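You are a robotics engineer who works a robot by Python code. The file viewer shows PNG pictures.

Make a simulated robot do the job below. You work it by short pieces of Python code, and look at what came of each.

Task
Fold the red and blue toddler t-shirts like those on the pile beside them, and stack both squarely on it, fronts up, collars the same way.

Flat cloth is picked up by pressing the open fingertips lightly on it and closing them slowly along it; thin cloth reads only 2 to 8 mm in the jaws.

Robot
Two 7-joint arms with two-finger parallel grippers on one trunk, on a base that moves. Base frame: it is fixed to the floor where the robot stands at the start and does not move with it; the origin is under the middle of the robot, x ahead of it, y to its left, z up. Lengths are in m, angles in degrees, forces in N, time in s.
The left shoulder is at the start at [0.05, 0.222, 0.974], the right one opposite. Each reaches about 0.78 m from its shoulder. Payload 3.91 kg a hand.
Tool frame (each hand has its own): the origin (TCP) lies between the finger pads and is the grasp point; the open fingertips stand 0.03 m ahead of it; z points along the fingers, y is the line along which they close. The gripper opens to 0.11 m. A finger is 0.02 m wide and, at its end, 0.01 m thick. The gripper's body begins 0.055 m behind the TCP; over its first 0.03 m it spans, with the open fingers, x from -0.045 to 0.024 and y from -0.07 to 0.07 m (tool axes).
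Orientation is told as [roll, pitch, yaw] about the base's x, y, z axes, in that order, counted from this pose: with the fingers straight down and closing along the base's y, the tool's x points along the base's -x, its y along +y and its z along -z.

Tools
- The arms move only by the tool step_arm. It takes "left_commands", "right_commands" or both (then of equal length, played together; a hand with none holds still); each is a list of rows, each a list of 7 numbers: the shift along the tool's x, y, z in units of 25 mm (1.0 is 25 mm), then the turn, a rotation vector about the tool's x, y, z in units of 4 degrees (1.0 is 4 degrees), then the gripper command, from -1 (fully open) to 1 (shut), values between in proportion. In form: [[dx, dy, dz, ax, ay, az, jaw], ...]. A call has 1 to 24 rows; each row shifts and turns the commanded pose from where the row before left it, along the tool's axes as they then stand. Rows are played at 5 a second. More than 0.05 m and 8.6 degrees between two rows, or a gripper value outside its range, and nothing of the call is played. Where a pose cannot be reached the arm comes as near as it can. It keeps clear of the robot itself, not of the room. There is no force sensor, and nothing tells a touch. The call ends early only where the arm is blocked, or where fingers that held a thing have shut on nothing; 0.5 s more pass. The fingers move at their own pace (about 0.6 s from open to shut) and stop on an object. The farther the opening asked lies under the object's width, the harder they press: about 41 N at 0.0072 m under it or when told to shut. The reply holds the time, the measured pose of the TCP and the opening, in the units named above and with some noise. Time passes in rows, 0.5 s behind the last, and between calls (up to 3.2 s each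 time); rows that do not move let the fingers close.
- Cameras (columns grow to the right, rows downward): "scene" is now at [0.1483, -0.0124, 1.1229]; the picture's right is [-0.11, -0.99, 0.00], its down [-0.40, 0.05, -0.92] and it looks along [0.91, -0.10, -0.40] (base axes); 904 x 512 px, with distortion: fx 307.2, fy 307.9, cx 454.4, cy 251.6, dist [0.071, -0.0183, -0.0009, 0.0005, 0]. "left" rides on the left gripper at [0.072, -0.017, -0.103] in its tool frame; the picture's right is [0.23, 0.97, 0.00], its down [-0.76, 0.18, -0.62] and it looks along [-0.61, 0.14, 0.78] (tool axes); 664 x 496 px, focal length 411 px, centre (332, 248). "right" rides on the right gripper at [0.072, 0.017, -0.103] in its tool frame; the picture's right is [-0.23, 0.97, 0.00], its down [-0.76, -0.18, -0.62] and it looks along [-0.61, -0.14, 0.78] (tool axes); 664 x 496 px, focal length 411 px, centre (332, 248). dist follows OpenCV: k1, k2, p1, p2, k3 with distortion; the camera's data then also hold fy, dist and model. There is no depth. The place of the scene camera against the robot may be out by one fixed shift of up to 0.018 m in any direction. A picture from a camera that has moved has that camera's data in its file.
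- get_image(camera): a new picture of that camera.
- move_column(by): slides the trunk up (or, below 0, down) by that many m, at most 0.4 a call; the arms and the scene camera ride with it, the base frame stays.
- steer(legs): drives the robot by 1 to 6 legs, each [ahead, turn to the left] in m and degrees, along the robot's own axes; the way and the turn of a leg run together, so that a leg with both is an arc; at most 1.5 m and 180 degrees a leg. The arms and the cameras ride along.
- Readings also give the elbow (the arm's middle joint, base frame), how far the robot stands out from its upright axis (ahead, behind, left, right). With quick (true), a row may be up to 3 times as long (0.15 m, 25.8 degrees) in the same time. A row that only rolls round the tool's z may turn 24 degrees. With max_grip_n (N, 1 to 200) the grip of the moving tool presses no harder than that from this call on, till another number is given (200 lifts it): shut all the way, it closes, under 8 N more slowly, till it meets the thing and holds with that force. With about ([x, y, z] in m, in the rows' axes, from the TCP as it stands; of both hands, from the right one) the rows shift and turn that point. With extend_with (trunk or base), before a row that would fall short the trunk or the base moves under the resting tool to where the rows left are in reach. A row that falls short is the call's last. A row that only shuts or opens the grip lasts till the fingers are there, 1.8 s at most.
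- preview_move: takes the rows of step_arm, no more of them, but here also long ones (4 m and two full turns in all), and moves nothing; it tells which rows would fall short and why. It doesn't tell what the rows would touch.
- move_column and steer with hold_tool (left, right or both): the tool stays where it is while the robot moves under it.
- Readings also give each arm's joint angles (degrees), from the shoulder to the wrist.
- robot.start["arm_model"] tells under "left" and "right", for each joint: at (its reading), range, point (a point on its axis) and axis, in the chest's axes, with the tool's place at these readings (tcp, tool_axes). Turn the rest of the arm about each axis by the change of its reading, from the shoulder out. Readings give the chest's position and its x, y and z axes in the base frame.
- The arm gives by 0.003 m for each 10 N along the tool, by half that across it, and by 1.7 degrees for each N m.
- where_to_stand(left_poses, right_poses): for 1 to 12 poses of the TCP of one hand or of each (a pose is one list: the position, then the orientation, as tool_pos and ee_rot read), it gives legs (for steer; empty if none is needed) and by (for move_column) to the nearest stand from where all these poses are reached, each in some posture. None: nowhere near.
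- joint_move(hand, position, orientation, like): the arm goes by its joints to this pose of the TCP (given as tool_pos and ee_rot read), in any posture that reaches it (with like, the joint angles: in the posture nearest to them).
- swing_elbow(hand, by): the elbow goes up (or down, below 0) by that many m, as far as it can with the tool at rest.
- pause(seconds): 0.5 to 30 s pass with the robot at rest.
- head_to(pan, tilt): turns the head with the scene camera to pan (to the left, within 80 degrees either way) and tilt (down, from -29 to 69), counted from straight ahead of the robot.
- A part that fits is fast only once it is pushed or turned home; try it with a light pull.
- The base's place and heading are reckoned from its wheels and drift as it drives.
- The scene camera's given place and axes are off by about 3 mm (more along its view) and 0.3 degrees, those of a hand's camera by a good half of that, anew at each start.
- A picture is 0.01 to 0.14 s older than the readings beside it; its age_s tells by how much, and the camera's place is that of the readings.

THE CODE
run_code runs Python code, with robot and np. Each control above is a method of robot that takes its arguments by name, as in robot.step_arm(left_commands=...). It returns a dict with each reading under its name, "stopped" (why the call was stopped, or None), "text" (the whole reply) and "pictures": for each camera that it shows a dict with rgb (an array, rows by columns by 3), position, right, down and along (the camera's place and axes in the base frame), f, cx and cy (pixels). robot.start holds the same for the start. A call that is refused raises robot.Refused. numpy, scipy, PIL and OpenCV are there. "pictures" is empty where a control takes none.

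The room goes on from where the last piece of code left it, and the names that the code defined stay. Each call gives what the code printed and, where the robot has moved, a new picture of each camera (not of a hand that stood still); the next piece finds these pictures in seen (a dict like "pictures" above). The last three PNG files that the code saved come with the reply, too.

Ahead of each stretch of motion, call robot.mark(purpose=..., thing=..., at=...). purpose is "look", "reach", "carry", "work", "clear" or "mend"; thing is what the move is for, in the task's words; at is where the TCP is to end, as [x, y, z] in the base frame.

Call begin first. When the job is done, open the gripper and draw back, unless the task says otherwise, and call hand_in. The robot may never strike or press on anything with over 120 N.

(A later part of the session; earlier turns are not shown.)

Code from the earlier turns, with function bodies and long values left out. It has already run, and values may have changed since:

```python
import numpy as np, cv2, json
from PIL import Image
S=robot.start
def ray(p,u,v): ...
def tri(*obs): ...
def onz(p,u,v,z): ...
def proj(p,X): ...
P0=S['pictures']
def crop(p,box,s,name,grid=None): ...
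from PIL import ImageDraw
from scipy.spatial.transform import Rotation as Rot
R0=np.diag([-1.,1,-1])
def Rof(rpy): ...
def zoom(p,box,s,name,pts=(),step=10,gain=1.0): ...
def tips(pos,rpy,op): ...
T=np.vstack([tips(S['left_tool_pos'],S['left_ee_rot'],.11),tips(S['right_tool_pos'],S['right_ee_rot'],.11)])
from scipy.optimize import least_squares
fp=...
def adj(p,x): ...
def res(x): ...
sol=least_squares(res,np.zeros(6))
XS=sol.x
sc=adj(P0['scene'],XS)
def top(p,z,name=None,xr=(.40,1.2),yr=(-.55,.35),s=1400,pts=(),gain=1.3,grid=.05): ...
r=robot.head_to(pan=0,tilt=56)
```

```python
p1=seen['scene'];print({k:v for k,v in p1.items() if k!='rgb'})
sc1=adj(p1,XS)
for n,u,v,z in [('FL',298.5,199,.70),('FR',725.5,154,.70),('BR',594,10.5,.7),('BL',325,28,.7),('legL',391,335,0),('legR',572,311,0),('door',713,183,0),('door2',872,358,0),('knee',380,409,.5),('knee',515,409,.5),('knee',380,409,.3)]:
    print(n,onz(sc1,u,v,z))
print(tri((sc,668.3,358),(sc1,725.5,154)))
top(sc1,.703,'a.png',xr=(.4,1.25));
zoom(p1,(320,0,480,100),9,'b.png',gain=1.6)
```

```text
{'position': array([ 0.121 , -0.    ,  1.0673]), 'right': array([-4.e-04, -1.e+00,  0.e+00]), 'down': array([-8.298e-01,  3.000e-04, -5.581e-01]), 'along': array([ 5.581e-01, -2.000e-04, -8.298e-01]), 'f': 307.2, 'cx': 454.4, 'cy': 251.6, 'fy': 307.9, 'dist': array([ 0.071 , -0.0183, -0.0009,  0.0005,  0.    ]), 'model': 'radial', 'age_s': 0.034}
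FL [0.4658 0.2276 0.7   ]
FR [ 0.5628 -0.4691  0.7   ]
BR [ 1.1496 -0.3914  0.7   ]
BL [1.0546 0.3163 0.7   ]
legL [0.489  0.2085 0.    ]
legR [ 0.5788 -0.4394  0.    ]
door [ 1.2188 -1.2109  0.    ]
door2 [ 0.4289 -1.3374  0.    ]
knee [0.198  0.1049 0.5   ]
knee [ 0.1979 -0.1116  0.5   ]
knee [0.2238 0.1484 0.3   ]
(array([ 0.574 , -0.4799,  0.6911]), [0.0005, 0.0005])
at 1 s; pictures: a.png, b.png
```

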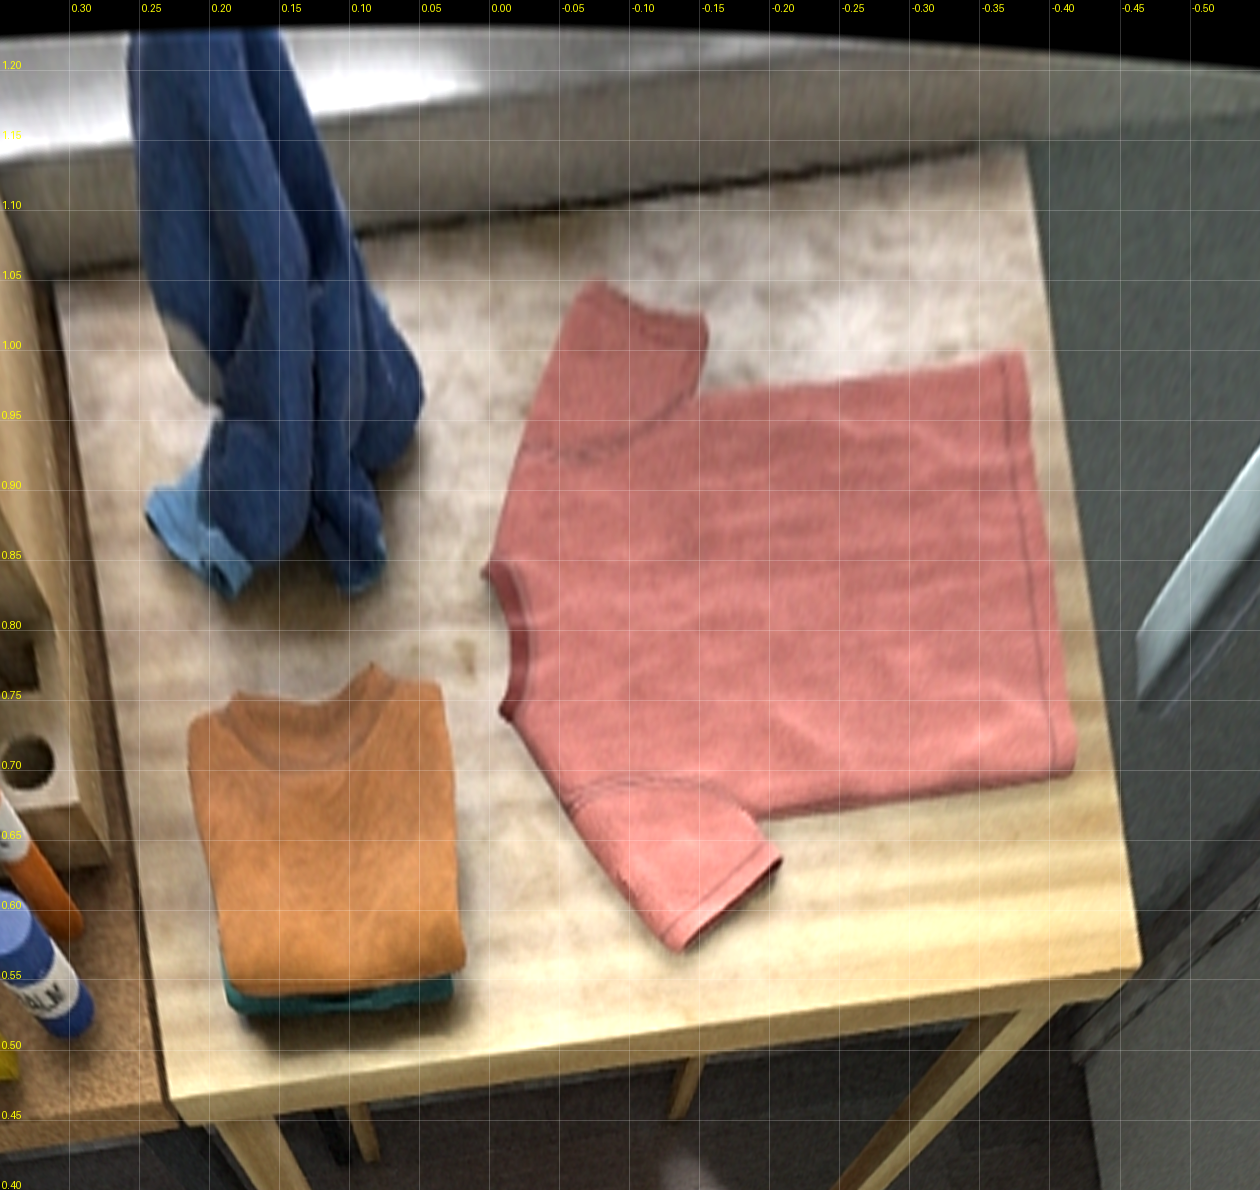

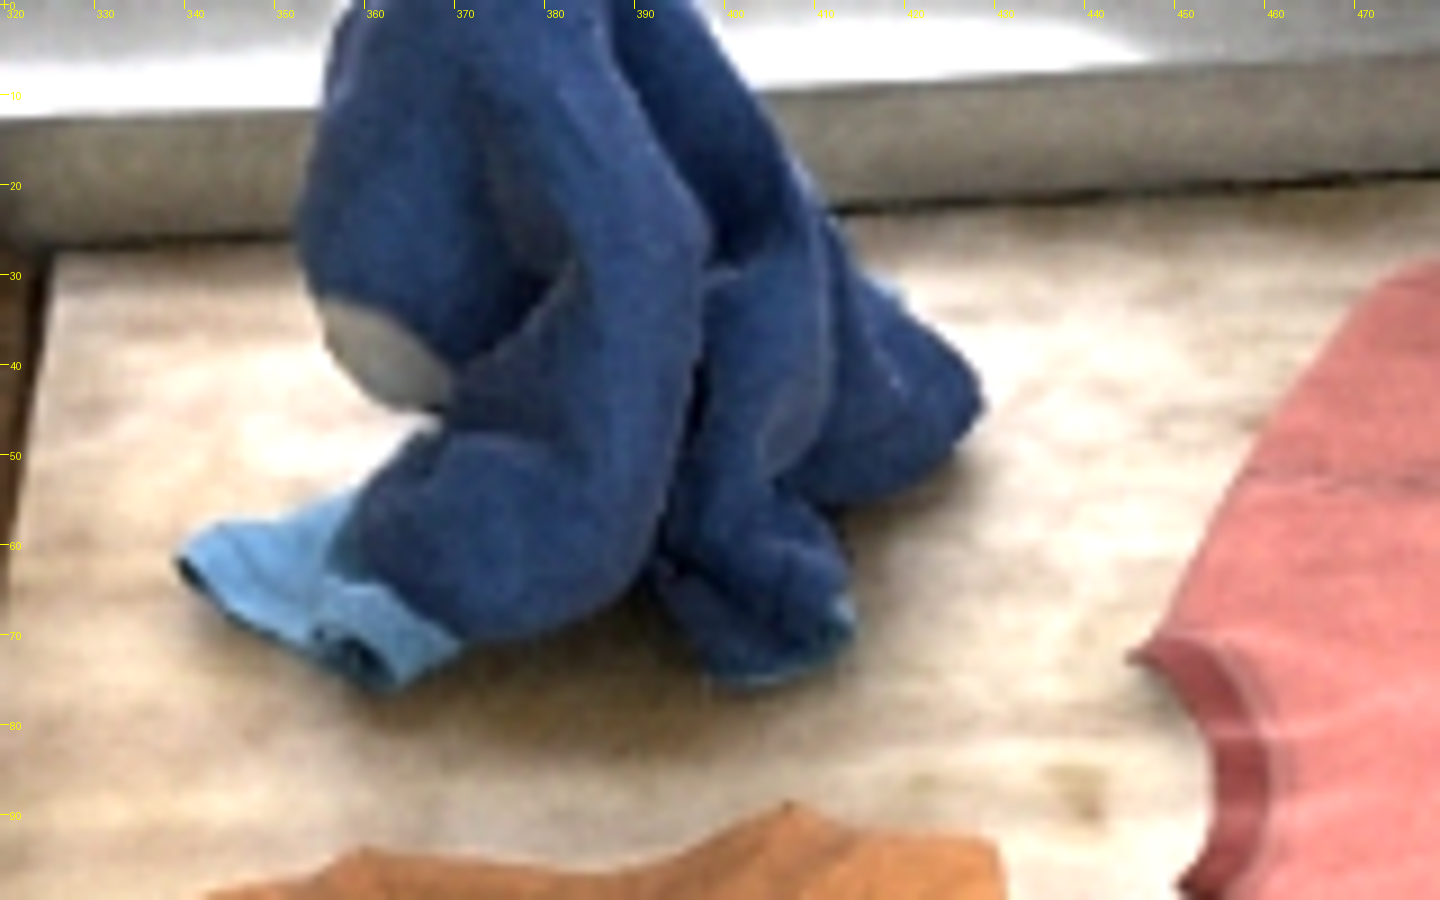

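```python
AM=S['arm_model']
def rv(ax,deg):
    ax=np.asarray(ax,float);ax=ax/np.linalg.norm(ax);t=np.radians(deg)
    K=np.array([[0,-ax[2],ax[1]],[ax[2],0,-ax[0]],[-ax[1],ax[0],0]])
    return np.eye(3)+np.sin(t)*K+(1-np.cos(t))*K@K
def fk(h,q,full=False):
    m=AM[h];R=np.eye(3);t=np.zeros(3);P=[];A=[]
    for i in range(7):
        p=np.array(m['point'][i]);a=np.array(m['axis'][i])
        P.append(R@p+t);A.append(R@a)
        Ri=rv(a,q[i]-m['at'][i]);t=t+R@(p-Ri@p);R=R@Ri
    pos=R@np.array(m['tcp'])+t;Rt=R@np.array(m['tool_axes']).T
    return (pos,Rt,np.array(P),np.array(A)) if full else (pos,Rt)
def ik(h,pos,Rt,q0,it=60):
    q=np.array(q0,float);rg=np.array(AM[h]['range']);lo=rg[:,0]+2;hi=rg[:,1]-2;mid=rg.mean(1);half=(rg[:,1]-rg[:,0])/2
    for k in range(it):
        p,R,P,A=fk(h,q,True)
        e=np.r_[pos-p,.25*Rot.from_matrix(Rt@R.T).as_rotvec()]
        J=np.vstack([np.cross(A,p-P).T,.25*A.T])
        free=np.ones(7)
        for _ in range(2):
            Jf=J*free;Ji=Jf.T@np.linalg.inv(Jf@Jf.T+1e-4*np.eye(6))
            g=-((q-mid)/half)**7*.15*(k<it-8)
            dq=Ji@e+(np.eye(7)-Ji@Jf)@(g*free)
            free=free*~(((q<=lo)&(dq<0))|((q>=hi)&(dq>0)))
        dq=np.degrees(dq);dq*=min(1,15/(np.abs(dq).max()+1e-9));q=np.clip(q+dq,lo,hi)
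    p,R=fk(h,q)
    return q,np.linalg.norm(p-pos),np.degrees(np.linalg.norm(Rot.from_matrix(Rt@R.T).as_rotvec()))
def Rz(d):return rv([0,0,1],d)
def ori(yaw,tu=0,tv=0):
    # fingers down, yawed; then leaned so that the fingers point toward +u by tu and toward +v by tv degrees
    return rv([0,1,0],-tu)@rv([1,0,0],tv)@Rz(yaw)@R0
qL=S['left_joint angles'];qR=S['right_joint angles']
qR2=np.array(qR)+[0,0,0,0,180,-2*qR[5],180]
print(fk('right',qR2))
def chk(h,q,u0,v0,zc,L):
    for (u,v,z,yaw,tu,tv) in L:
        R=ori(yaw,tu,tv);tcp=np.array([u,v,z])-.03*R[:,2]
        q,e,a=ik(h,tcp-[u0,v0,zc],R,q)
        print(h,(u,v,z,yaw,tu,tv),q.round(0),'err %.3f %.1f'%(e,a),'elbow',(fk(h,q,True)[2][3]+[u0,v0,zc]).round(2))
for u0 in(.30,):
  chk('left',qL,u0,-.26,.9745,[(.6,-.24,.8,-45,0,0),(.57,-.24,.7,-90,0,0),(.48,-.24,.72,-90,-10,0),(.6,-.24,.81,-90,-20,0),(.72,-.24,.72,-90,-35,0),(.89,-.21,.7,-90,0,0),(.65,-.21,.72,-90,35,0),(.75,-.14,.7,-180,0,0),(.7,.08,.74,-90,-30,0)])
  for q in(qR,qR2):
    chk('right',q,u0,-.26,.9745,[(.6,-.49,.8,-45,0,0),(.64,-.49,.7,-90,0,0),(.56,-.49,.72,-90,-10,0),(.64,-.49,.72,-90,-35,0),(.81,-.49,.7,-90,0,0),(.73,-.49,.72,-90,35,0),(.68,-.49,.7,0,0,0),(.68,-.16,.72,0,0,-30),(.61,-.14,.7,0,0,0),(.7,-.05,.74,90,-30,0)])
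```

```text
(array([ 0.3340253 , -0.22532029, -0.00185957]), array([[-9.99999558e-01,  4.15930459e-04,  1.23231181e-03],
       [ 4.20399064e-04,  9.99994401e-01,  4.67946287e-03],
       [-1.22779201e-03,  4.68029969e-03, -9.99993492e-01]]))
left (0.6, -0.24, 0.8, -45, 0, 0) [110.  20. -98. 121. 105. -79.  53.] err 0.000 0.0 elbow [0.62 0.04 1.07]
left (0.57, -0.24, 0.7, -90, 0, 0) [  93.   17. -104.  126.   84.  -78.   18.] err 0.000 0.0 elbow [0.64 0.03 0.98]
left (0.48, -0.24, 0.72, -90, -10, 0) [  92.   14. -100.  134.   93.  -77.   28.] err 0.000 0.0 elbow [0.64 0.02 0.98]
left (0.6, -0.24, 0.81, -90, -20, 0) [101.  20. -94. 106. 120. -89.  -6.] err 0.000 0.0 elbow [0.63 0.05 1.03]
left (0.72, -0.24, 0.72, -90, -35, 0) [  87.    4. -101.   53.  121. -102.  -40.] err 0.000 0.0 elbow [ 0.65 -0.04  0.95]
left (0.89, -0.21, 0.7, -90, 0, 0) [ 86.  -0. -94.  36.  91. -84. -54.] err 0.000 0.0 elbow [ 0.65 -0.06  0.95]
left (0.65, -0.21, 0.72, -90, 35, 0) [  96.   18. -113.  136.   48.  -90.   34.] err 0.000 0.0 elbow [0.64 0.04 1.  ]
left (0.75, -0.14, 0.7, -180, 0, 0) [  92.   33. -103.   97.   90.  -78. -115.] err 0.000 0.0 elbow [0.61 0.11 0.98]
left (0.7, 0.08, 0.74, -90, -30, 0) [  99.   51. -112.   79.  111. -103.  -65.] err 0.000 0.0 elbow [0.55 0.18 1.  ]
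right (0.6, -0.49, 0.8, -45, 0, 0) [ 112.   67. -103.  137.  -79.   89.  -67.] err 0.000 0.0 elbow [ 0.47 -0.75  1.02]
right (0.64, -0.49, 0.7, -90, 0, 0) [  88.   63. -100.  127.  -98.   81.  -25.] err 0.000 0.0 elbow [ 0.5  -0.74  0.97]
right (0.56, -0.49, 0.72, -90, -10, 0) [ 88.  68. -98. 137. -88.  88. -21.] err 0.000 0.0 elbow [ 0.48 -0.75  0.97]
right (0.64, -0.49, 0.72, -90, -35, 0) [  95.   46. -110.   96.  -63.   97.  -44.] err 0.000 0.0 elbow [ 0.57 -0.68  0.99]
right (0.81, -0.49, 0.7, -90, 0, 0) [ 89.  42. -99.  84. -89.  80. -48.] err 0.000 0.0 elbow [ 0.59 -0.67  0.97]
right (0.73, -0.49, 0.72, -90, 35, 0) [  79.   67.  -96.  134. -139.   71.  -13.] err 0.000 0.0 elbow [ 0.48 -0.75  0.95]
right (0.68, -0.49, 0.7, 0, 0, 0) [  88.   59.  -98.  118.  -96.   81. -120.] err 0.000 0.0 elbow [ 0.52 -0.73  0.96]
right (0.68, -0.16, 0.72, 0, 0, -30) [  82.  -21.  -93.   61. -100.  113.  -98.] err 0.017 2.9 elbow [ 0.62 -0.36  0.94]
right (0.61, -0.14, 0.7, 0, 0, 0) [ 88.  -7. -98.  93. -93.  82. -80.] err 0.000 0.0 elbow [ 0.64 -0.42  0.96]
right (0.7, -0.05, 0.74, 90, -30, 0) [  78.  -21.  -73.   53.  -90.   99. -170.] err 0.061 26.7 elbow [ 0.62 -0.36  0.92]
right (0.6, -0.49, 0.8, -45, 0, 0) [ 112.   67. -103.  136.  101.  -89.  113.] err 0.000 0.0 elbow [ 0.47 -0.75  1.02]
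right (0.64, -0.49, 0.7, -90, 0, 0) [ 84.  63. -96. 127.  81. -83. 155.] err 0.000 0.0 elbow [ 0.5  -0.74  0.96]
right (0.56, -0.49, 0.72, -90, -10, 0) [ 88.  68. -97. 137.  92. -88. 159.] err 0.000 0.0 elbow [ 0.48 -0.75  0.97]
right (0.64, -0.49, 0.72, -90, -35, 0) [  95.   46. -111.   96.  117.  -97.  136.] err 0.000 0.0 elbow [ 0.57 -0.68  0.99]
right (0.81, -0.49, 0.7, -90, 0, 0) [ 88.  42. -98.  84.  90. -81. 132.] err 0.000 0.0 elbow [ 0.59 -0.67  0.96]
right (0.73, -0.49, 0.72, -90, 35, 0) [ 46.  64. -59. 134.  38. -80. 156.] err 0.000 0.0 elbow [ 0.46 -0.74  0.88]
right (0.68, -0.49, 0.7, 0, 0, 0) [ 75.  59. -84. 118.  80. -88.  59.] err 0.000 0.0 elbow [ 0.52 -0.73  0.93]
right (0.68, -0.16, 0.72, 0, 0, -30) [  82.  -21.  -93.   61.   80. -113.   82.] err 0.017 2.9 elbow [ 0.62 -0.36  0.94]
right (0.61, -0.14, 0.7, 0, 0, 0) [ 86.  -7. -97.  93.  86. -84. 100.] err 0.000 0.0 elbow [ 0.64 -0.43  0.95]
right (0.7, -0.05, 0.74, 90, -30, 0) [ 88. -21. -96.  37. 119. -91. -26.] err 0.048 10.7 elbow [ 0.62 -0.36  0.96]
at 1 s; pictures: none, as the robot has not moved
```

```python
TH=8.0
def B(u,v,z=0): return Rz(TH)@np.array([u,v,z])
def U(p): return Rz(-TH)@np.array(p,float)
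tg=np.array([.28,-.27])-U([-.003,-.003,0])[:2];rr=.2;h=54
for _ in range(20):
    s=tg-[rr*np.sin(np.radians(h)),-rr*(1-np.cos(np.radians(h)))];h=np.degrees(np.arctan2(-s[1],s[0]))
legs=[[0,round(-h+TH-.1,1)],[round(float(np.linalg.norm(s)),3),0],[round(rr*np.radians(h),3),round(h,1)]]
print(legs)
robot.mark(purpose="reach",thing="red t-shirt",at=list(B(.61,-.49,.97).round(3)))
r=robot.steer(legs=legs)
print(r['text'])
```

```text
[[0, np.float64(-48.8)], [0.212, 0], [np.float64(0.198), np.float64(56.7)]]
time_s: 8.1
left_tool_pos: [0.74, -0.0467, 0.9924]
left_ee_rot: [0.1, 0.2, 6.8]
left_opening: 0.11
left_joint angles: [127.3, 28.3, -104.4, 84.7, 121.9, -97.6, 54.3]
left_elbow: [0.536, 0.1511, 1.135]
right_tool_pos: [0.6683, -0.4086, 0.9723]
right_ee_rot: [0.2, 0.0, 6.8]
right_opening: 0.11
right_joint angles: [142.5, 55.6, -112.8, 117.0, -55.1, 97.0, -122.4]
right_elbow: [0.531, -0.659, 1.115]
trunk travel left (down, up): [-0.216, 0.266]
robot x, y, heading: [0.3097, -0.2235, 6.9]
stands out: [0.5, 0.29, 0.42, 0.53]
chest position: [0.3101, -0.2245, 0.9745]
chest axes: [[0.993, 0.1185, 0.0], [-0.1185, 0.993, 0.0001], [0.0, -0.0001, 1.0]]
head pan, tilt: [0.0, 56.1]
at 8 s; pictures: scene, right, left
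```

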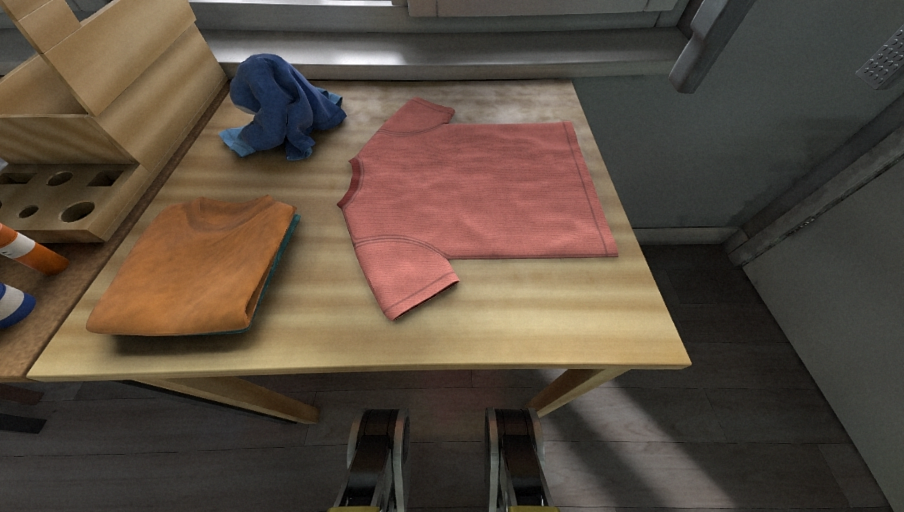

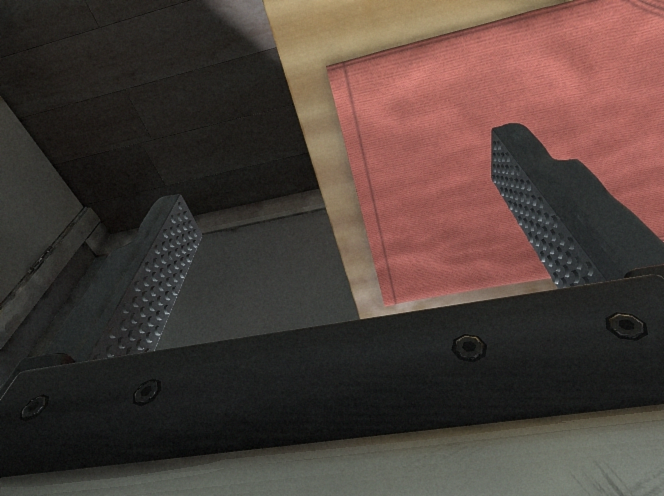

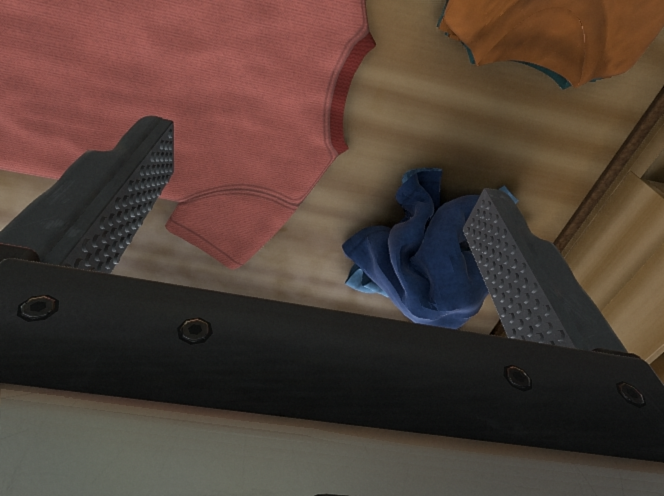

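```python
last=r
def cam(p,name='scene',hd=None):
    q=dict(p)
    if name=='scene':
        hd=last['robot x, y, heading'][2] if hd is None else hd
        x=XS.copy();x[:3]=Rz(hd)@XS[:3];q=adj(p,x)
    for k in('position','right','down','along'):q[k]=U(q[k])
    return q
def cams(s=None):
    s=s or seen
    return {k:cam(v,k) for k,v in s.items()}
C2=cams()
s2=C2['scene']
for n,u,v in[('FL',26,376.5),('FR',691.5,364.5),('BR',571.5,80),('BL',232,78)]:print(n,onz(s2,u,v,.70))
print('hem near',tri((s2,617,256),(C2['right'],327,65)))
print('hem far',tri((s2,572,122),(C2['right'],386,305.5)))
print('collar near',tri((s2,337.5,205),(C2['left'],376,45)))
print('collar far',tri((s2,349,161),(C2['left'],347,148)))
print('far sleeve',tri((s2,415,97.5),(C2['left'],236,270)),tri((s2,455,110),(C2['left'],165,228)))
TR=dict(xr=(.45,1.15),yr=(-.6,.22),s=1600)
top(s2,.703,'a.png',**TR);
zoom(s2,(330,220,480,330),8,'b.png')
zoom(s2,(560,210,660,290),10,'c.png')
```

```text
FL [0.4942 0.1647 0.7   ]
FR [ 0.4889 -0.5426  0.7   ]
BR [ 1.0786 -0.5477  0.7   ]
BL [1.0947 0.174  0.7   ]
hem near (array([ 0.6252, -0.5056,  0.7064]), [0.001, 0.001])
hem far (array([ 0.9149, -0.5074,  0.7146]), [0.0023, 0.0023])
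collar near (array([ 0.7287, -0.1103,  0.7042]), [0.0013, 0.0013])
collar far (array([ 0.8269, -0.1127,  0.7057]), [0.0006, 0.0006])
far sleeve (array([ 1.021 , -0.2137,  0.7019]), [0.0017, 0.0017]) (array([ 0.9637, -0.2956,  0.7105]), [0.0003, 0.0003])
at 8 s; pictures: a.png, b.png, c.png
```

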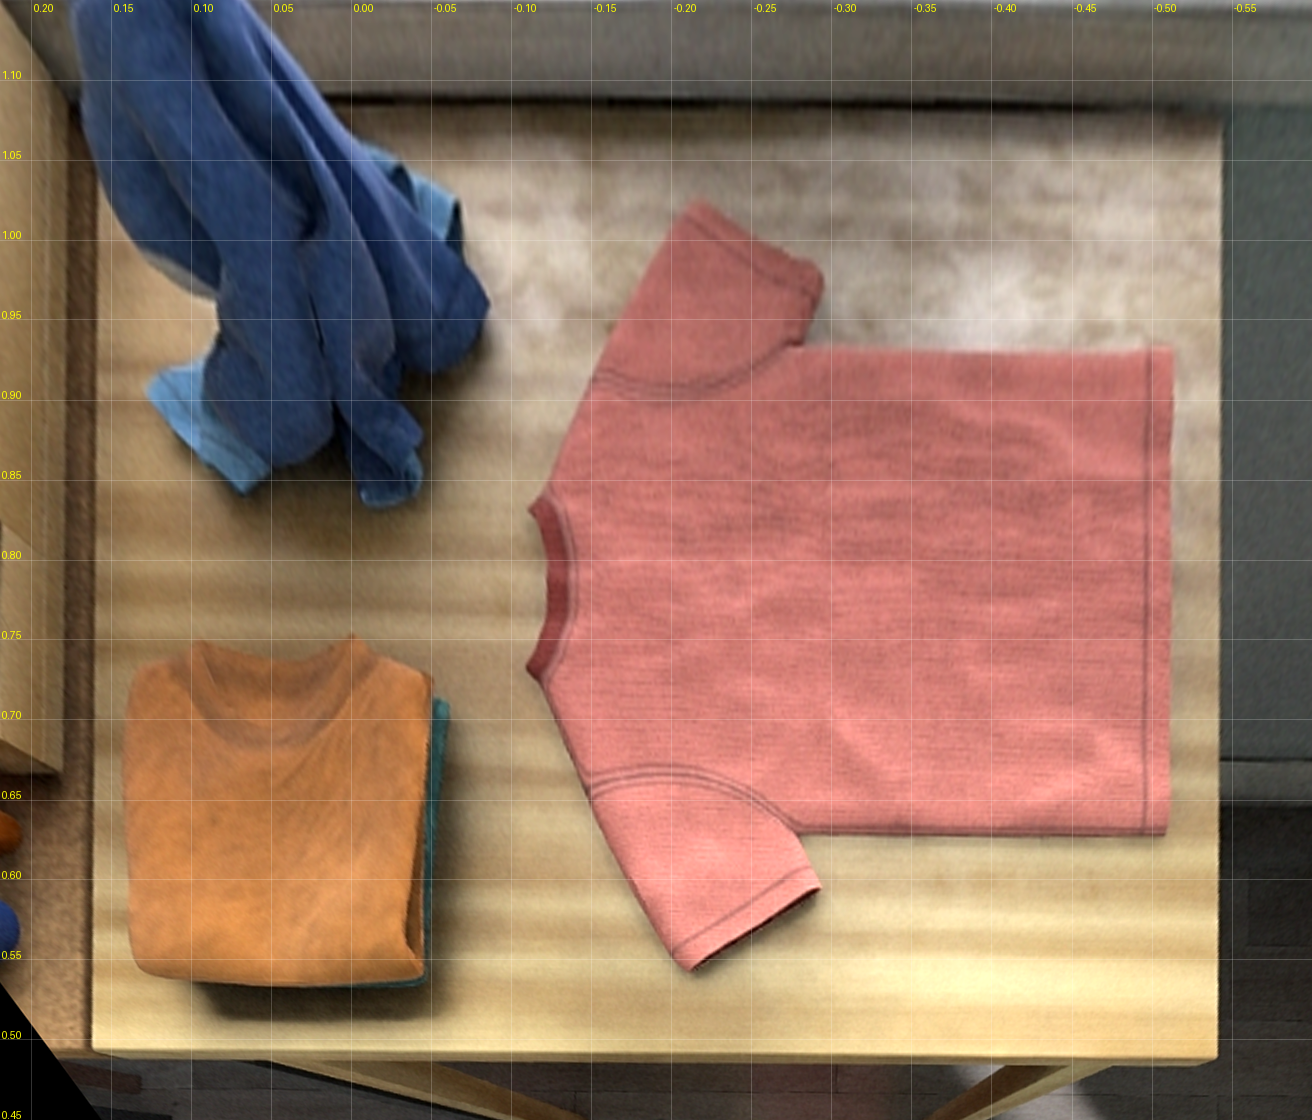

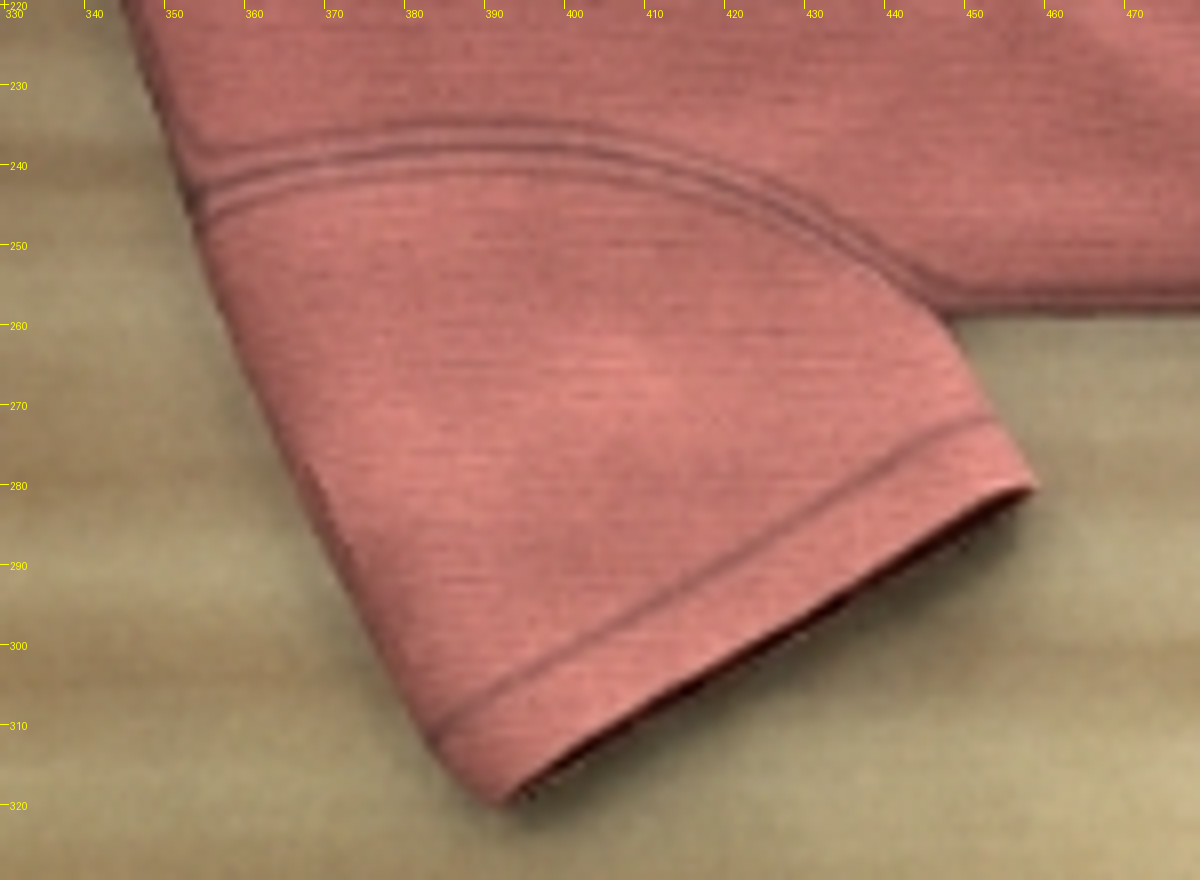

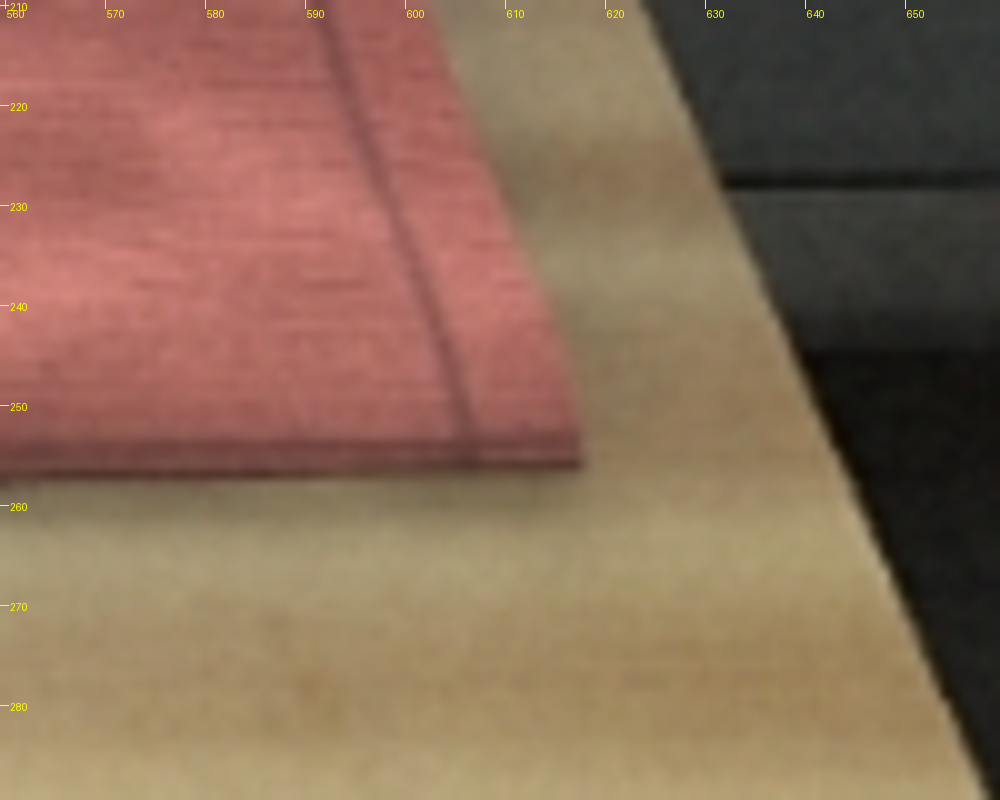

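```python
from scipy.interpolate import PchipInterpolator, CubicSpline
def meas(h,r=None):
    r=r or last
    R=Rz(-TH)@Rof(r[h+'_ee_rot']);p=U(r[h+'_tool_pos'])
    return p,R
def par(R):
    z=R[:,2];tv=np.degrees(np.arcsin(z[1]));tu=np.degrees(np.arctan2(z[0],-z[2]))
    M=(rv([0,1,0],-tu)@rv([1,0,0],tv)).T@R@R0.T
    return np.degrees(np.arctan2(M[1,0],M[0,0])),tu,tv
CUR={}
def sync(h,op=None):
    p,R=meas(h);y,tu,tv=par(R)
    if h in CUR: y+=360*round((CUR[h][3]-y)/360)
    CUR[h]=np.r_[p+.03*R[:,2],y,tu,tv,(CUR[h][6] if h in CUR else last[h+'_opening']) if op is None else op]
def pose(w):
    R=ori(w[3],w[4],w[5]);return w[:3]-.03*R[:,2],R
def torows(h,W,w0=None):
    p,R=pose(CUR[h] if w0 is None else w0);rows=[]
    for w in W:
        p2,R2=pose(w)
        rows.append([float(x) for x in np.r_[R.T@(p2-p)/.025,np.degrees(Rot.from_matrix(R.T@R2).as_rotvec())/4,np.clip(1-2*w[6]/.11,-1,1)]]);p,R=p2,R2
    return rows
def path(h,pts,n,ts=None,ease=.5):
    A=np.array([CUR[h]]+[list(p) for p in pts],float)
    for i in range(1,len(A)):
        m=np.isnan(A[i]);A[i,m]=A[i-1,m]
    if ts is None:
        d=np.maximum(np.linalg.norm(np.diff(A[:,:3],axis=0),axis=1)/.045,np.linalg.norm(np.diff(A[:,3:6],axis=0),axis=1)/8)+1e-3
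        ts=np.cumsum(d)/d.sum()
    t=np.arange(1,n+1)/n;t=(1-ease)*t+ease*(3*t*t-2*t**3)
    return PchipInterpolator(np.r_[0,ts],A)(t)
N=np.nan
def show(r=None):
    r=r or last
    for h in('left','right'):
        p,R=meas(h,r);t=p+.03*R[:,2]
        print(h,'tip',t.round(4),'d_mm',((t-CUR[h][:3])*1000).round(1),'ang',np.round(par(R),1),'open',r[h+'_opening'],'q',r[h+'_joint angles'],'elb',U(r[h+'_elbow']).round(2))
    print('t',r['time_s'],'stopped',r['stopped'],'chest',U(r['chest position']).round(3),'hd',round(r['robot x, y, heading'][2]-TH,1))
def lim(rows):
    a=np.array(rows);return round(np.linalg.norm(a[:,:3],axis=1).max()*.025,3),round(np.linalg.norm(a[:,3:6],axis=1).max()*4,1)
def prev(L=None,R=None):
    k={}
    if L is not None:k['left_commands']=torows('left',L)
    if R is not None:k['right_commands']=torows('right',R)
    print({a:lim(b) for a,b in k.items()});print(robot.preview_move(**k)['text'])
def run(L=None,R=None,quiet=False,**kw):
    global last
    n=len(L if L is not None else R)
    for i in range(0,n,24):
        k={}
        if L is not None:k['left_commands']=torows('left',L[i:i+24])
        if R is not None:k['right_commands']=torows('right',R[i:i+24])
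        last=robot.step_arm(**k,**kw)
        if L is not None:CUR['left']=np.array(L[i:i+24][-1])
        if R is not None:CUR['right']=np.array(R[i:i+24][-1])
        extra=[l for l in last['text'].split('\n') if not l.startswith(('time_s','left_','right_','trunk travel','robot x','stands out','chest ','head pan'))]
        if extra:print('\n'.join(extra))
        if last['stopped']:print('STOPPED',last['stopped']);break
    if not quiet:show()
    return last
def mark(purpose,thing,w):
    p,_=pose(np.array(w,float));robot.mark(purpose=purpose,thing=thing,at=[float(x) for x in B(*p).round(3)])
sync('left');sync('right');print(CUR)
L=path('left',[[.61,-.215,.83,-65,0,0,.06],[.578,-.226,.74,-90,0,0,.045]],14)
R=path('right',[[.64,-.49,.83,-65,0,0,.06],[.653,-.49,.74,-90,0,0,.04]],14)
prev(L,R)
L2=np.array([L[-1],[.59,-.226,.70,-90,0,0,0],[.46,-.226,.72,-90,0,0,0],[.57,-.226,.81,-90,-20,0,0],[.68,-.226,.72,-90,-40,0,0],[.87,-.22,.75,-90,0,0,0],[.87,-.22,.70,-90,0,0,0]])
R2=np.array([R[-1],[.67,-.49,.70,-90,0,0,0],[.54,-.49,.72,-90,0,0,0],[.57,-.49,.73,-90,-20,0,0],[.60,-.49,.72,-90,-40,0,0],[.78,-.49,.75,-90,0,0,0],[.78,-.49,.70,-90,0,0,0]])
prev(L2,R2)
```

```text
{'left': array([ 0.72619539, -0.14917907,  0.96240023, -1.19999467, -0.19786191,
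        0.10416654,  0.11      ]), 'right': array([ 0.60493221, -0.49752822,  0.94230018, -1.20000731,  0.0041885 ,
        0.19995614,  0.11      ])}
{'left_commands': (np.float64(0.025), np.float64(7.9)), 'right_commands': (np.float64(0.023), np.float64(7.9))}
every row is in reach
{'left_commands': (np.float64(0.278), np.float64(88.8)), 'right_commands': (np.float64(0.208), np.float64(88.8))}
every row is in reach
at 8 s; pictures: scene
```

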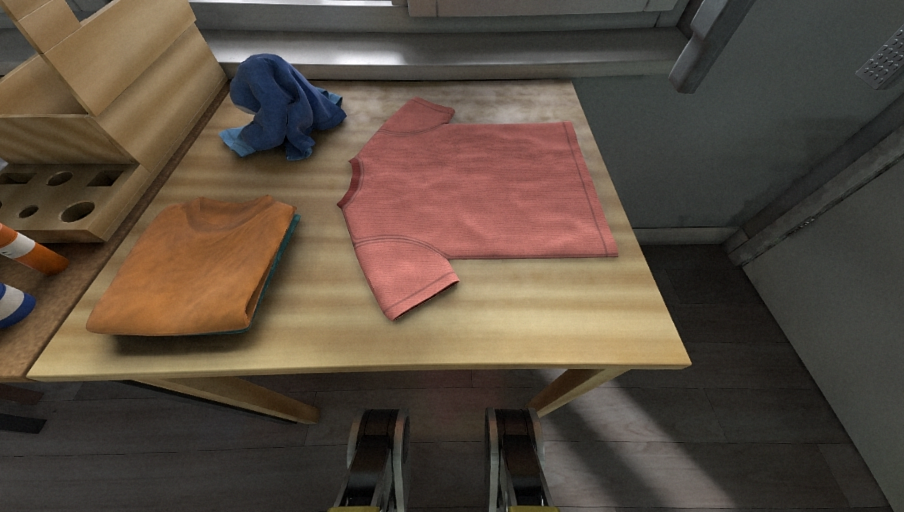

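```python
L=path('left',[[.605,-.215,.82,-68,0,0,.06],[.578,-.226,.735,-90,0,0,.045]],14)
R=path('right',[[.645,-.49,.82,-68,0,0,.06],[.653,-.49,.735,-90,0,0,.04]],14)
mark('reach','red t-shirt: near sleeve and hem corner',[.578,-.226,.70,-90,0,0,0])
run(L,R)
```

```text
left joints allow a turn about the tool's z of: [180.0, -160.0]
right joints allow a turn about the tool's z of: [200.0, -140.0]
left tip [ 0.5781 -0.2263  0.7343] d_mm [ 0.1 -0.3 -0.7] ang [-90.1   0.1  -0. ] open 0.045 q [104.1, 23.0, -107.5, 124.6, 94.1, -73.0, 10.2] elb [0.61 0.05 1.04]
right tip [ 0.6528 -0.4898  0.7348] d_mm [-0.2  0.2 -0.2] ang [-89.9  -0.1  -0.1] open 0.04 q [114.5, 51.9, -123.5, 118.8, -83.1, 71.2, -29.9] elb [ 0.5  -0.72  1.05]
t 11.4 stopped None chest [ 0.276 -0.265  0.975] hd -1.1
at 11 s; pictures: scene, right, left
```

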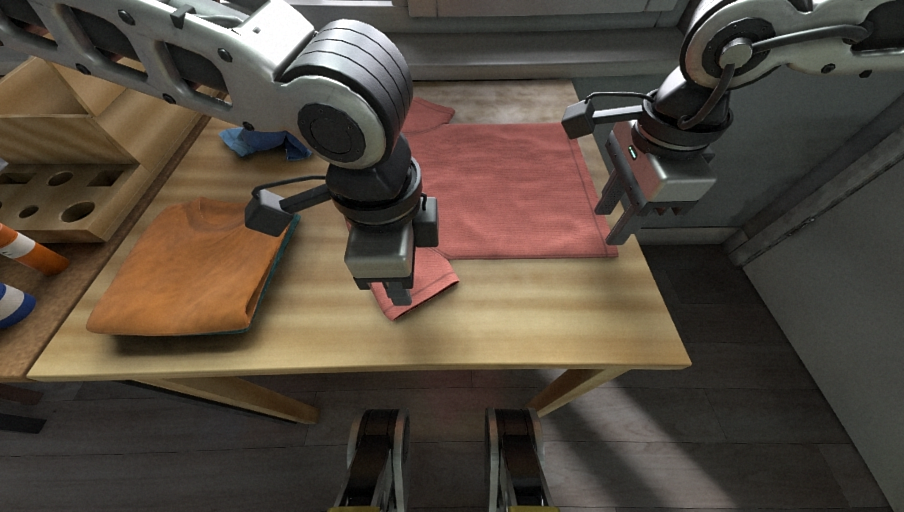

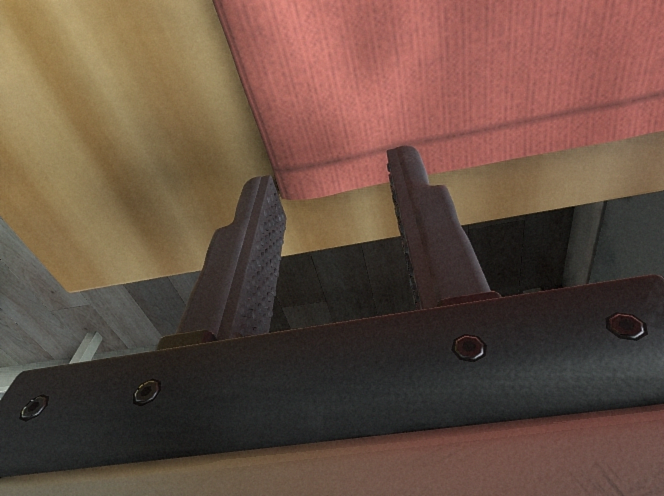

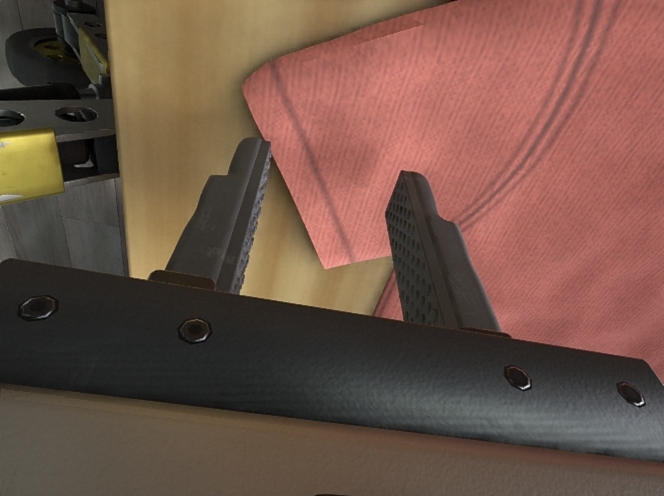

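```python
C3=cams()
def tipsU(h,r=None):
    r=r or last
    p,R=meas(h,r);op=r[h+'_opening']
    return np.array([p+R@[xx,sy*op/2,.03] for sy in(-1,1) for xx in(-.01,.01)])
print('FR',tri((s2,691.5,364.5),(C3['right'],69.5,292.5)))
print('hem',tri((s2,617.5,255),(C3['right'],281,198)),tri((C2['right'],327,65),(C3['right'],281,198)))
print('cuff',tri((s2,459,280.5),(C3['left'],325.5,269)))
print('tip',tri((s2,391.5,319.5),(C3['left'],243,83)))
for h,n in(('left','a.png'),('right','b.png')):
    t=tipsU(h);t2=t.copy();t2[:,2]=.704
    zoom(C3[h],(220,60,460,290),5,n,np.vstack([proj(C3[h],t),proj(C3[h],t2)]),step=20,gain=1.3)
zoom(C3['right'],(30,260,130,320),10,'c.png')
```

```text
FR (array([ 0.4885, -0.5426,  0.7023]), [0.0014, 0.0014])
hem (array([ 0.6253, -0.5053,  0.7107]), [0.0014, 0.0014]) (array([ 0.6241, -0.5067,  0.7097]), [0.001, 0.001])
cuff (array([ 0.5904, -0.2927,  0.709 ]), [0.0011, 0.0011])
tip (array([ 0.5404, -0.2101,  0.7076]), [0.0019, 0.0019])
at 11 s; pictures: a.png, b.png, c.png
```

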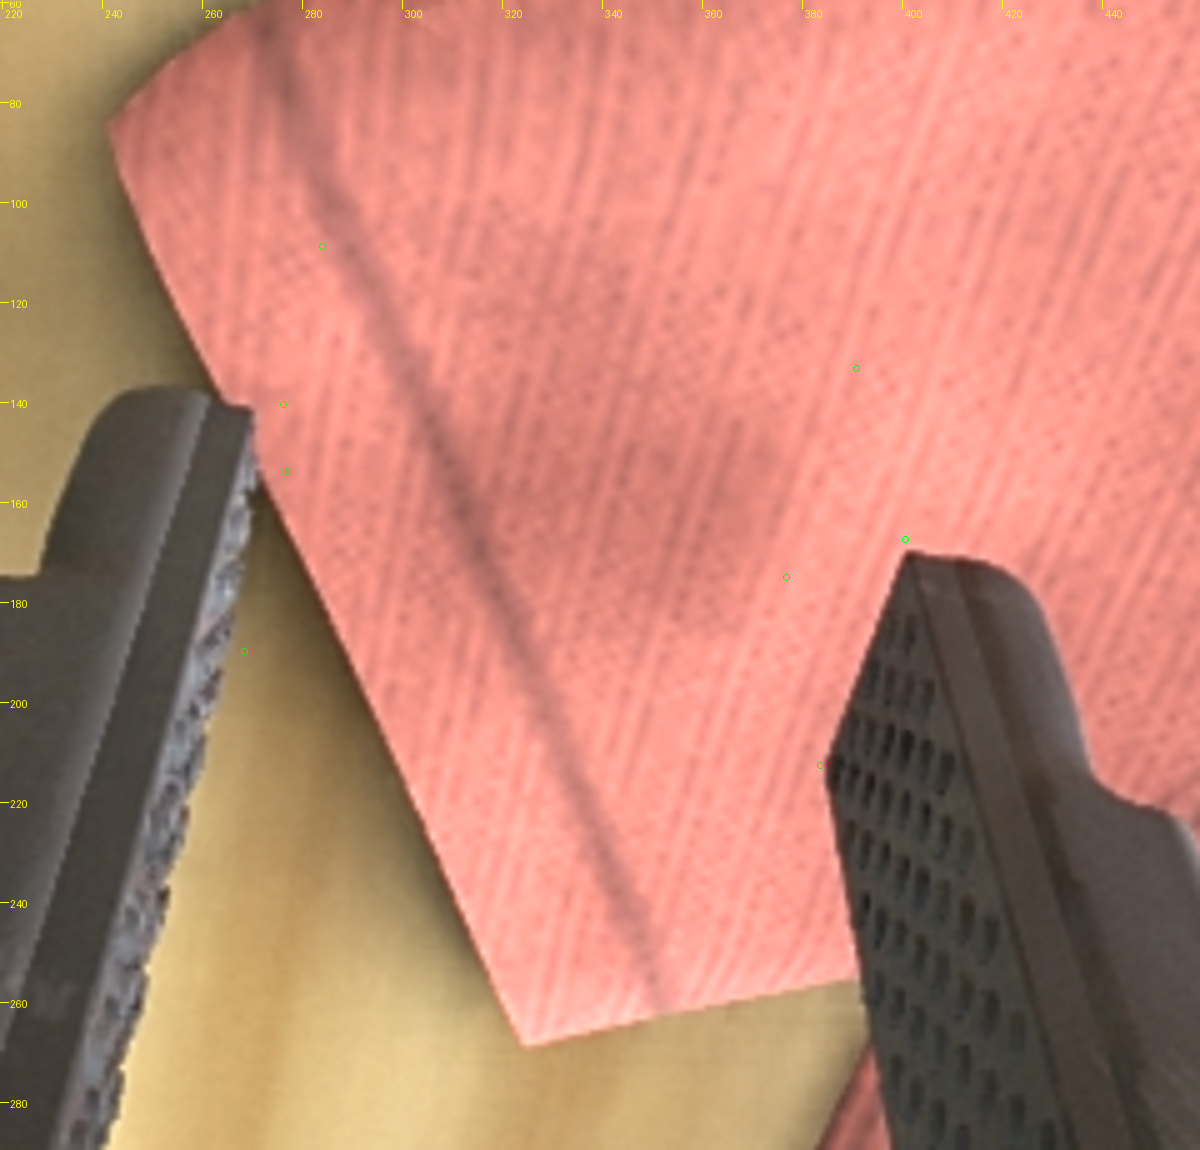

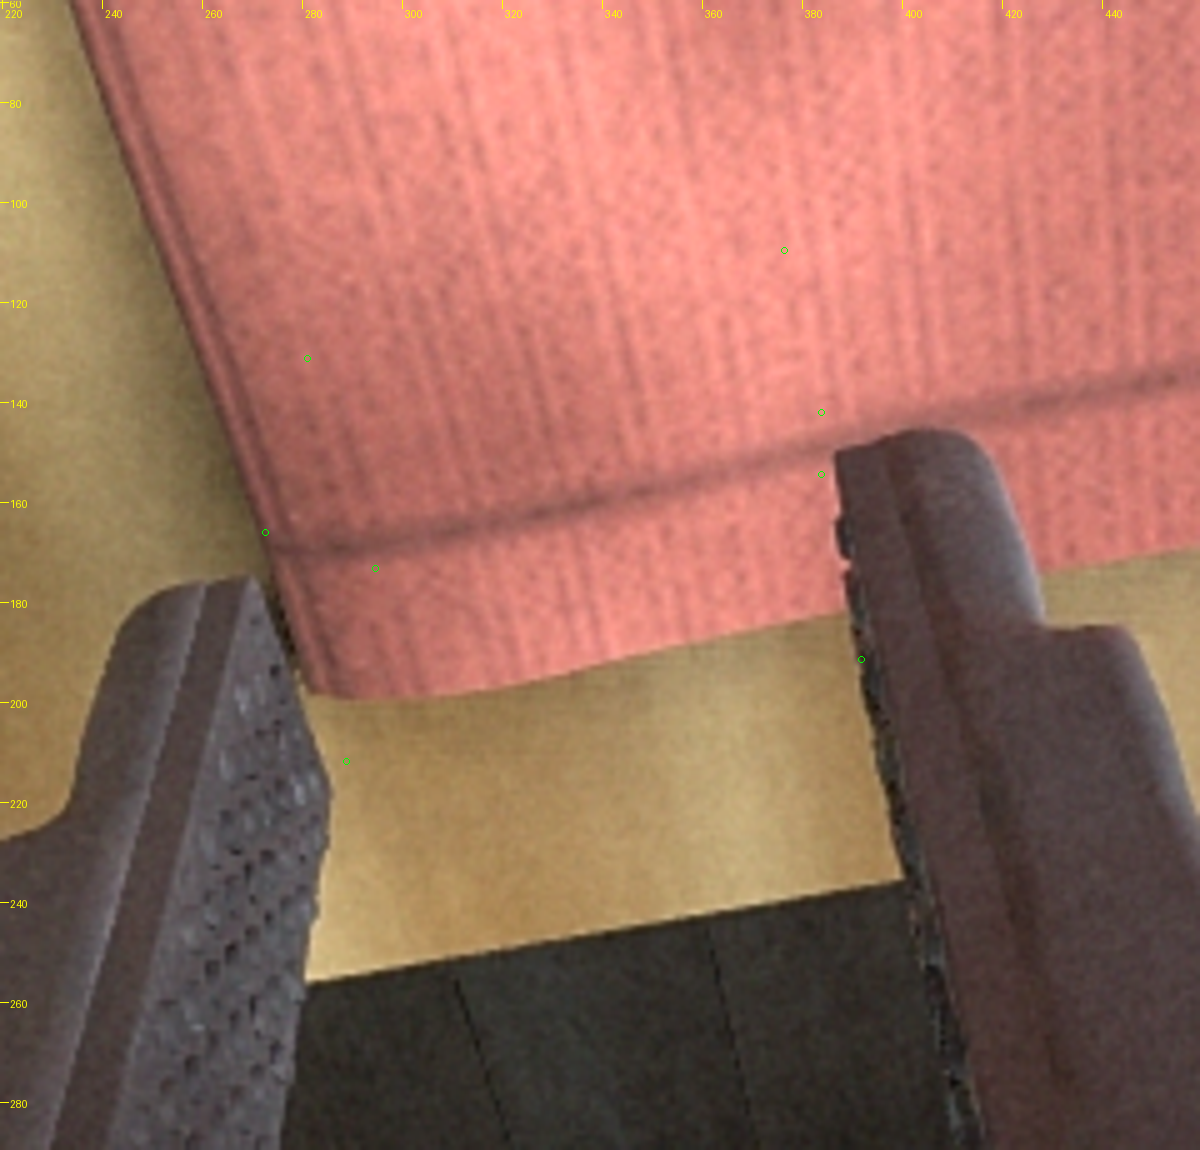

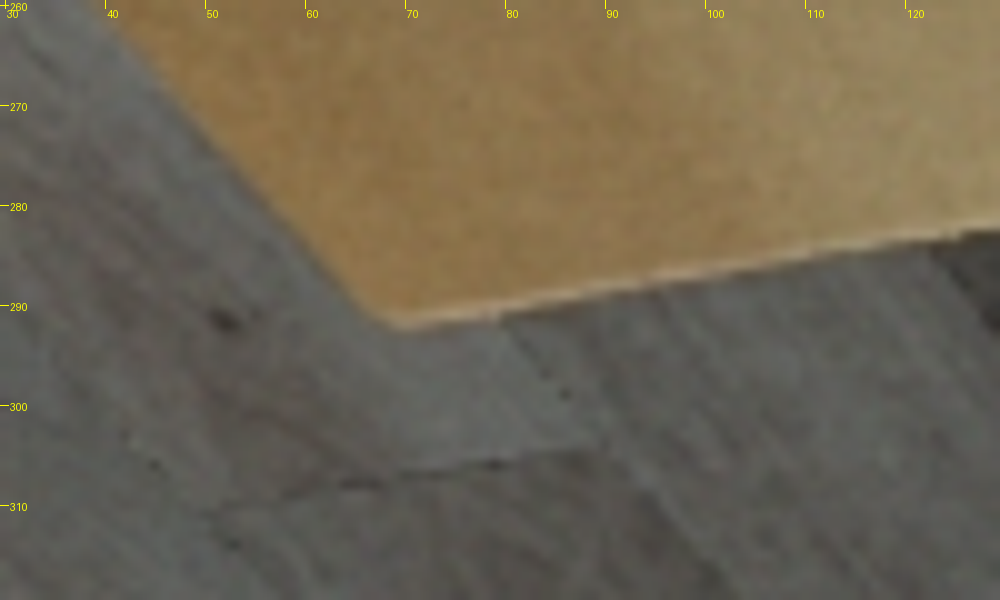

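```python
HC={}
def fitcam(h,obs):
    t=tipsU(h);p=C3[h]
    def f(x):return np.r_[np.concatenate([proj(adj2(p,x),t[i])[0]-uv for i,uv in obs]),x[:3]/.002,x[3:]/np.radians(.17)]
    x=least_squares(f,np.zeros(6)).x;print(h,(x[:3]*1000).round(1),np.degrees(x[3:]).round(2),f(x).round(1));return x
def adj2(p,x):
    Bm=np.stack([p['right'],p['down'],p['along']],1);return adj(p,np.r_[Bm@x[:3],x[3:]])
HC['left']=fitcam('left',[(1,(270,141)),(2,(384.5,213)),(3,(400.5,169.5))])
HC['right']=fitcam('right',[(1,(269.5,174.5)),(0,(285.3,218)),(3,(386.5,150))])
def cam(p,name='scene',hd=None):
    if name=='scene':
        hd=last['robot x, y, heading'][2] if hd is None else hd
        x=XS.copy();x[:3]=Rz(hd)@XS[:3];q=adj(p,x)
    else: q=adj2(p,HC[name])
    for k in('position','right','down','along'):q[k]=U(q[k])
    return q
C3=cams()
print('FR',tri((s2,691.5,364.5),(C3['right'],68.5,292.5)))
L=path('left',[[.576,-.226,.700,N,N,N,N]],5,ease=1)
R=path('right',[[.651,-.49,.700,N,N,N,N]],5,ease=1)
run(L,R)
```

```text
left [ 0.9 -1.2  4. ] [-0.02 -0.03  0.07] [ 2.  -0.3 -1.7  1.6 -0.4 -1.3  0.4 -0.6  2.  -0.1 -0.2  0.4]
right [ 0.2 -3.3  3.6] [ 0.02  0.05 -0.08] [ 0.7 -1.1  1.7  1.7 -2.2 -0.7  0.1 -1.6  1.8  0.1  0.3 -0.5]
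FR (array([ 0.4891, -0.5433,  0.6989]), [0.0001, 0.0001])
left joints allow a turn about the tool's z of: [180.0, -160.0]
right joints allow a turn about the tool's z of: [200.0, -140.0]
left tip [ 0.5766 -0.2263  0.7041] d_mm [ 0.6 -0.3  4.1] ang [-89.9   0.1  -0.1] open 0.0448 q [100.3, 22.0, -110.7, 124.0, 88.7, -70.8, 11.7] elb [0.61 0.04 1.02]
right tip [ 0.6517 -0.4896  0.7041] d_mm [0.7 0.4 4.1] ang [-89.7   0.3  -0.1] open 0.04 q [110.2, 51.3, -125.0, 118.5, -87.9, 67.5, -28.5] elb [ 0.51 -0.71  1.03]
t 12.7 stopped None chest [ 0.275 -0.265  0.975] hd -1.1
at 13 s; pictures: scene, right, left
```

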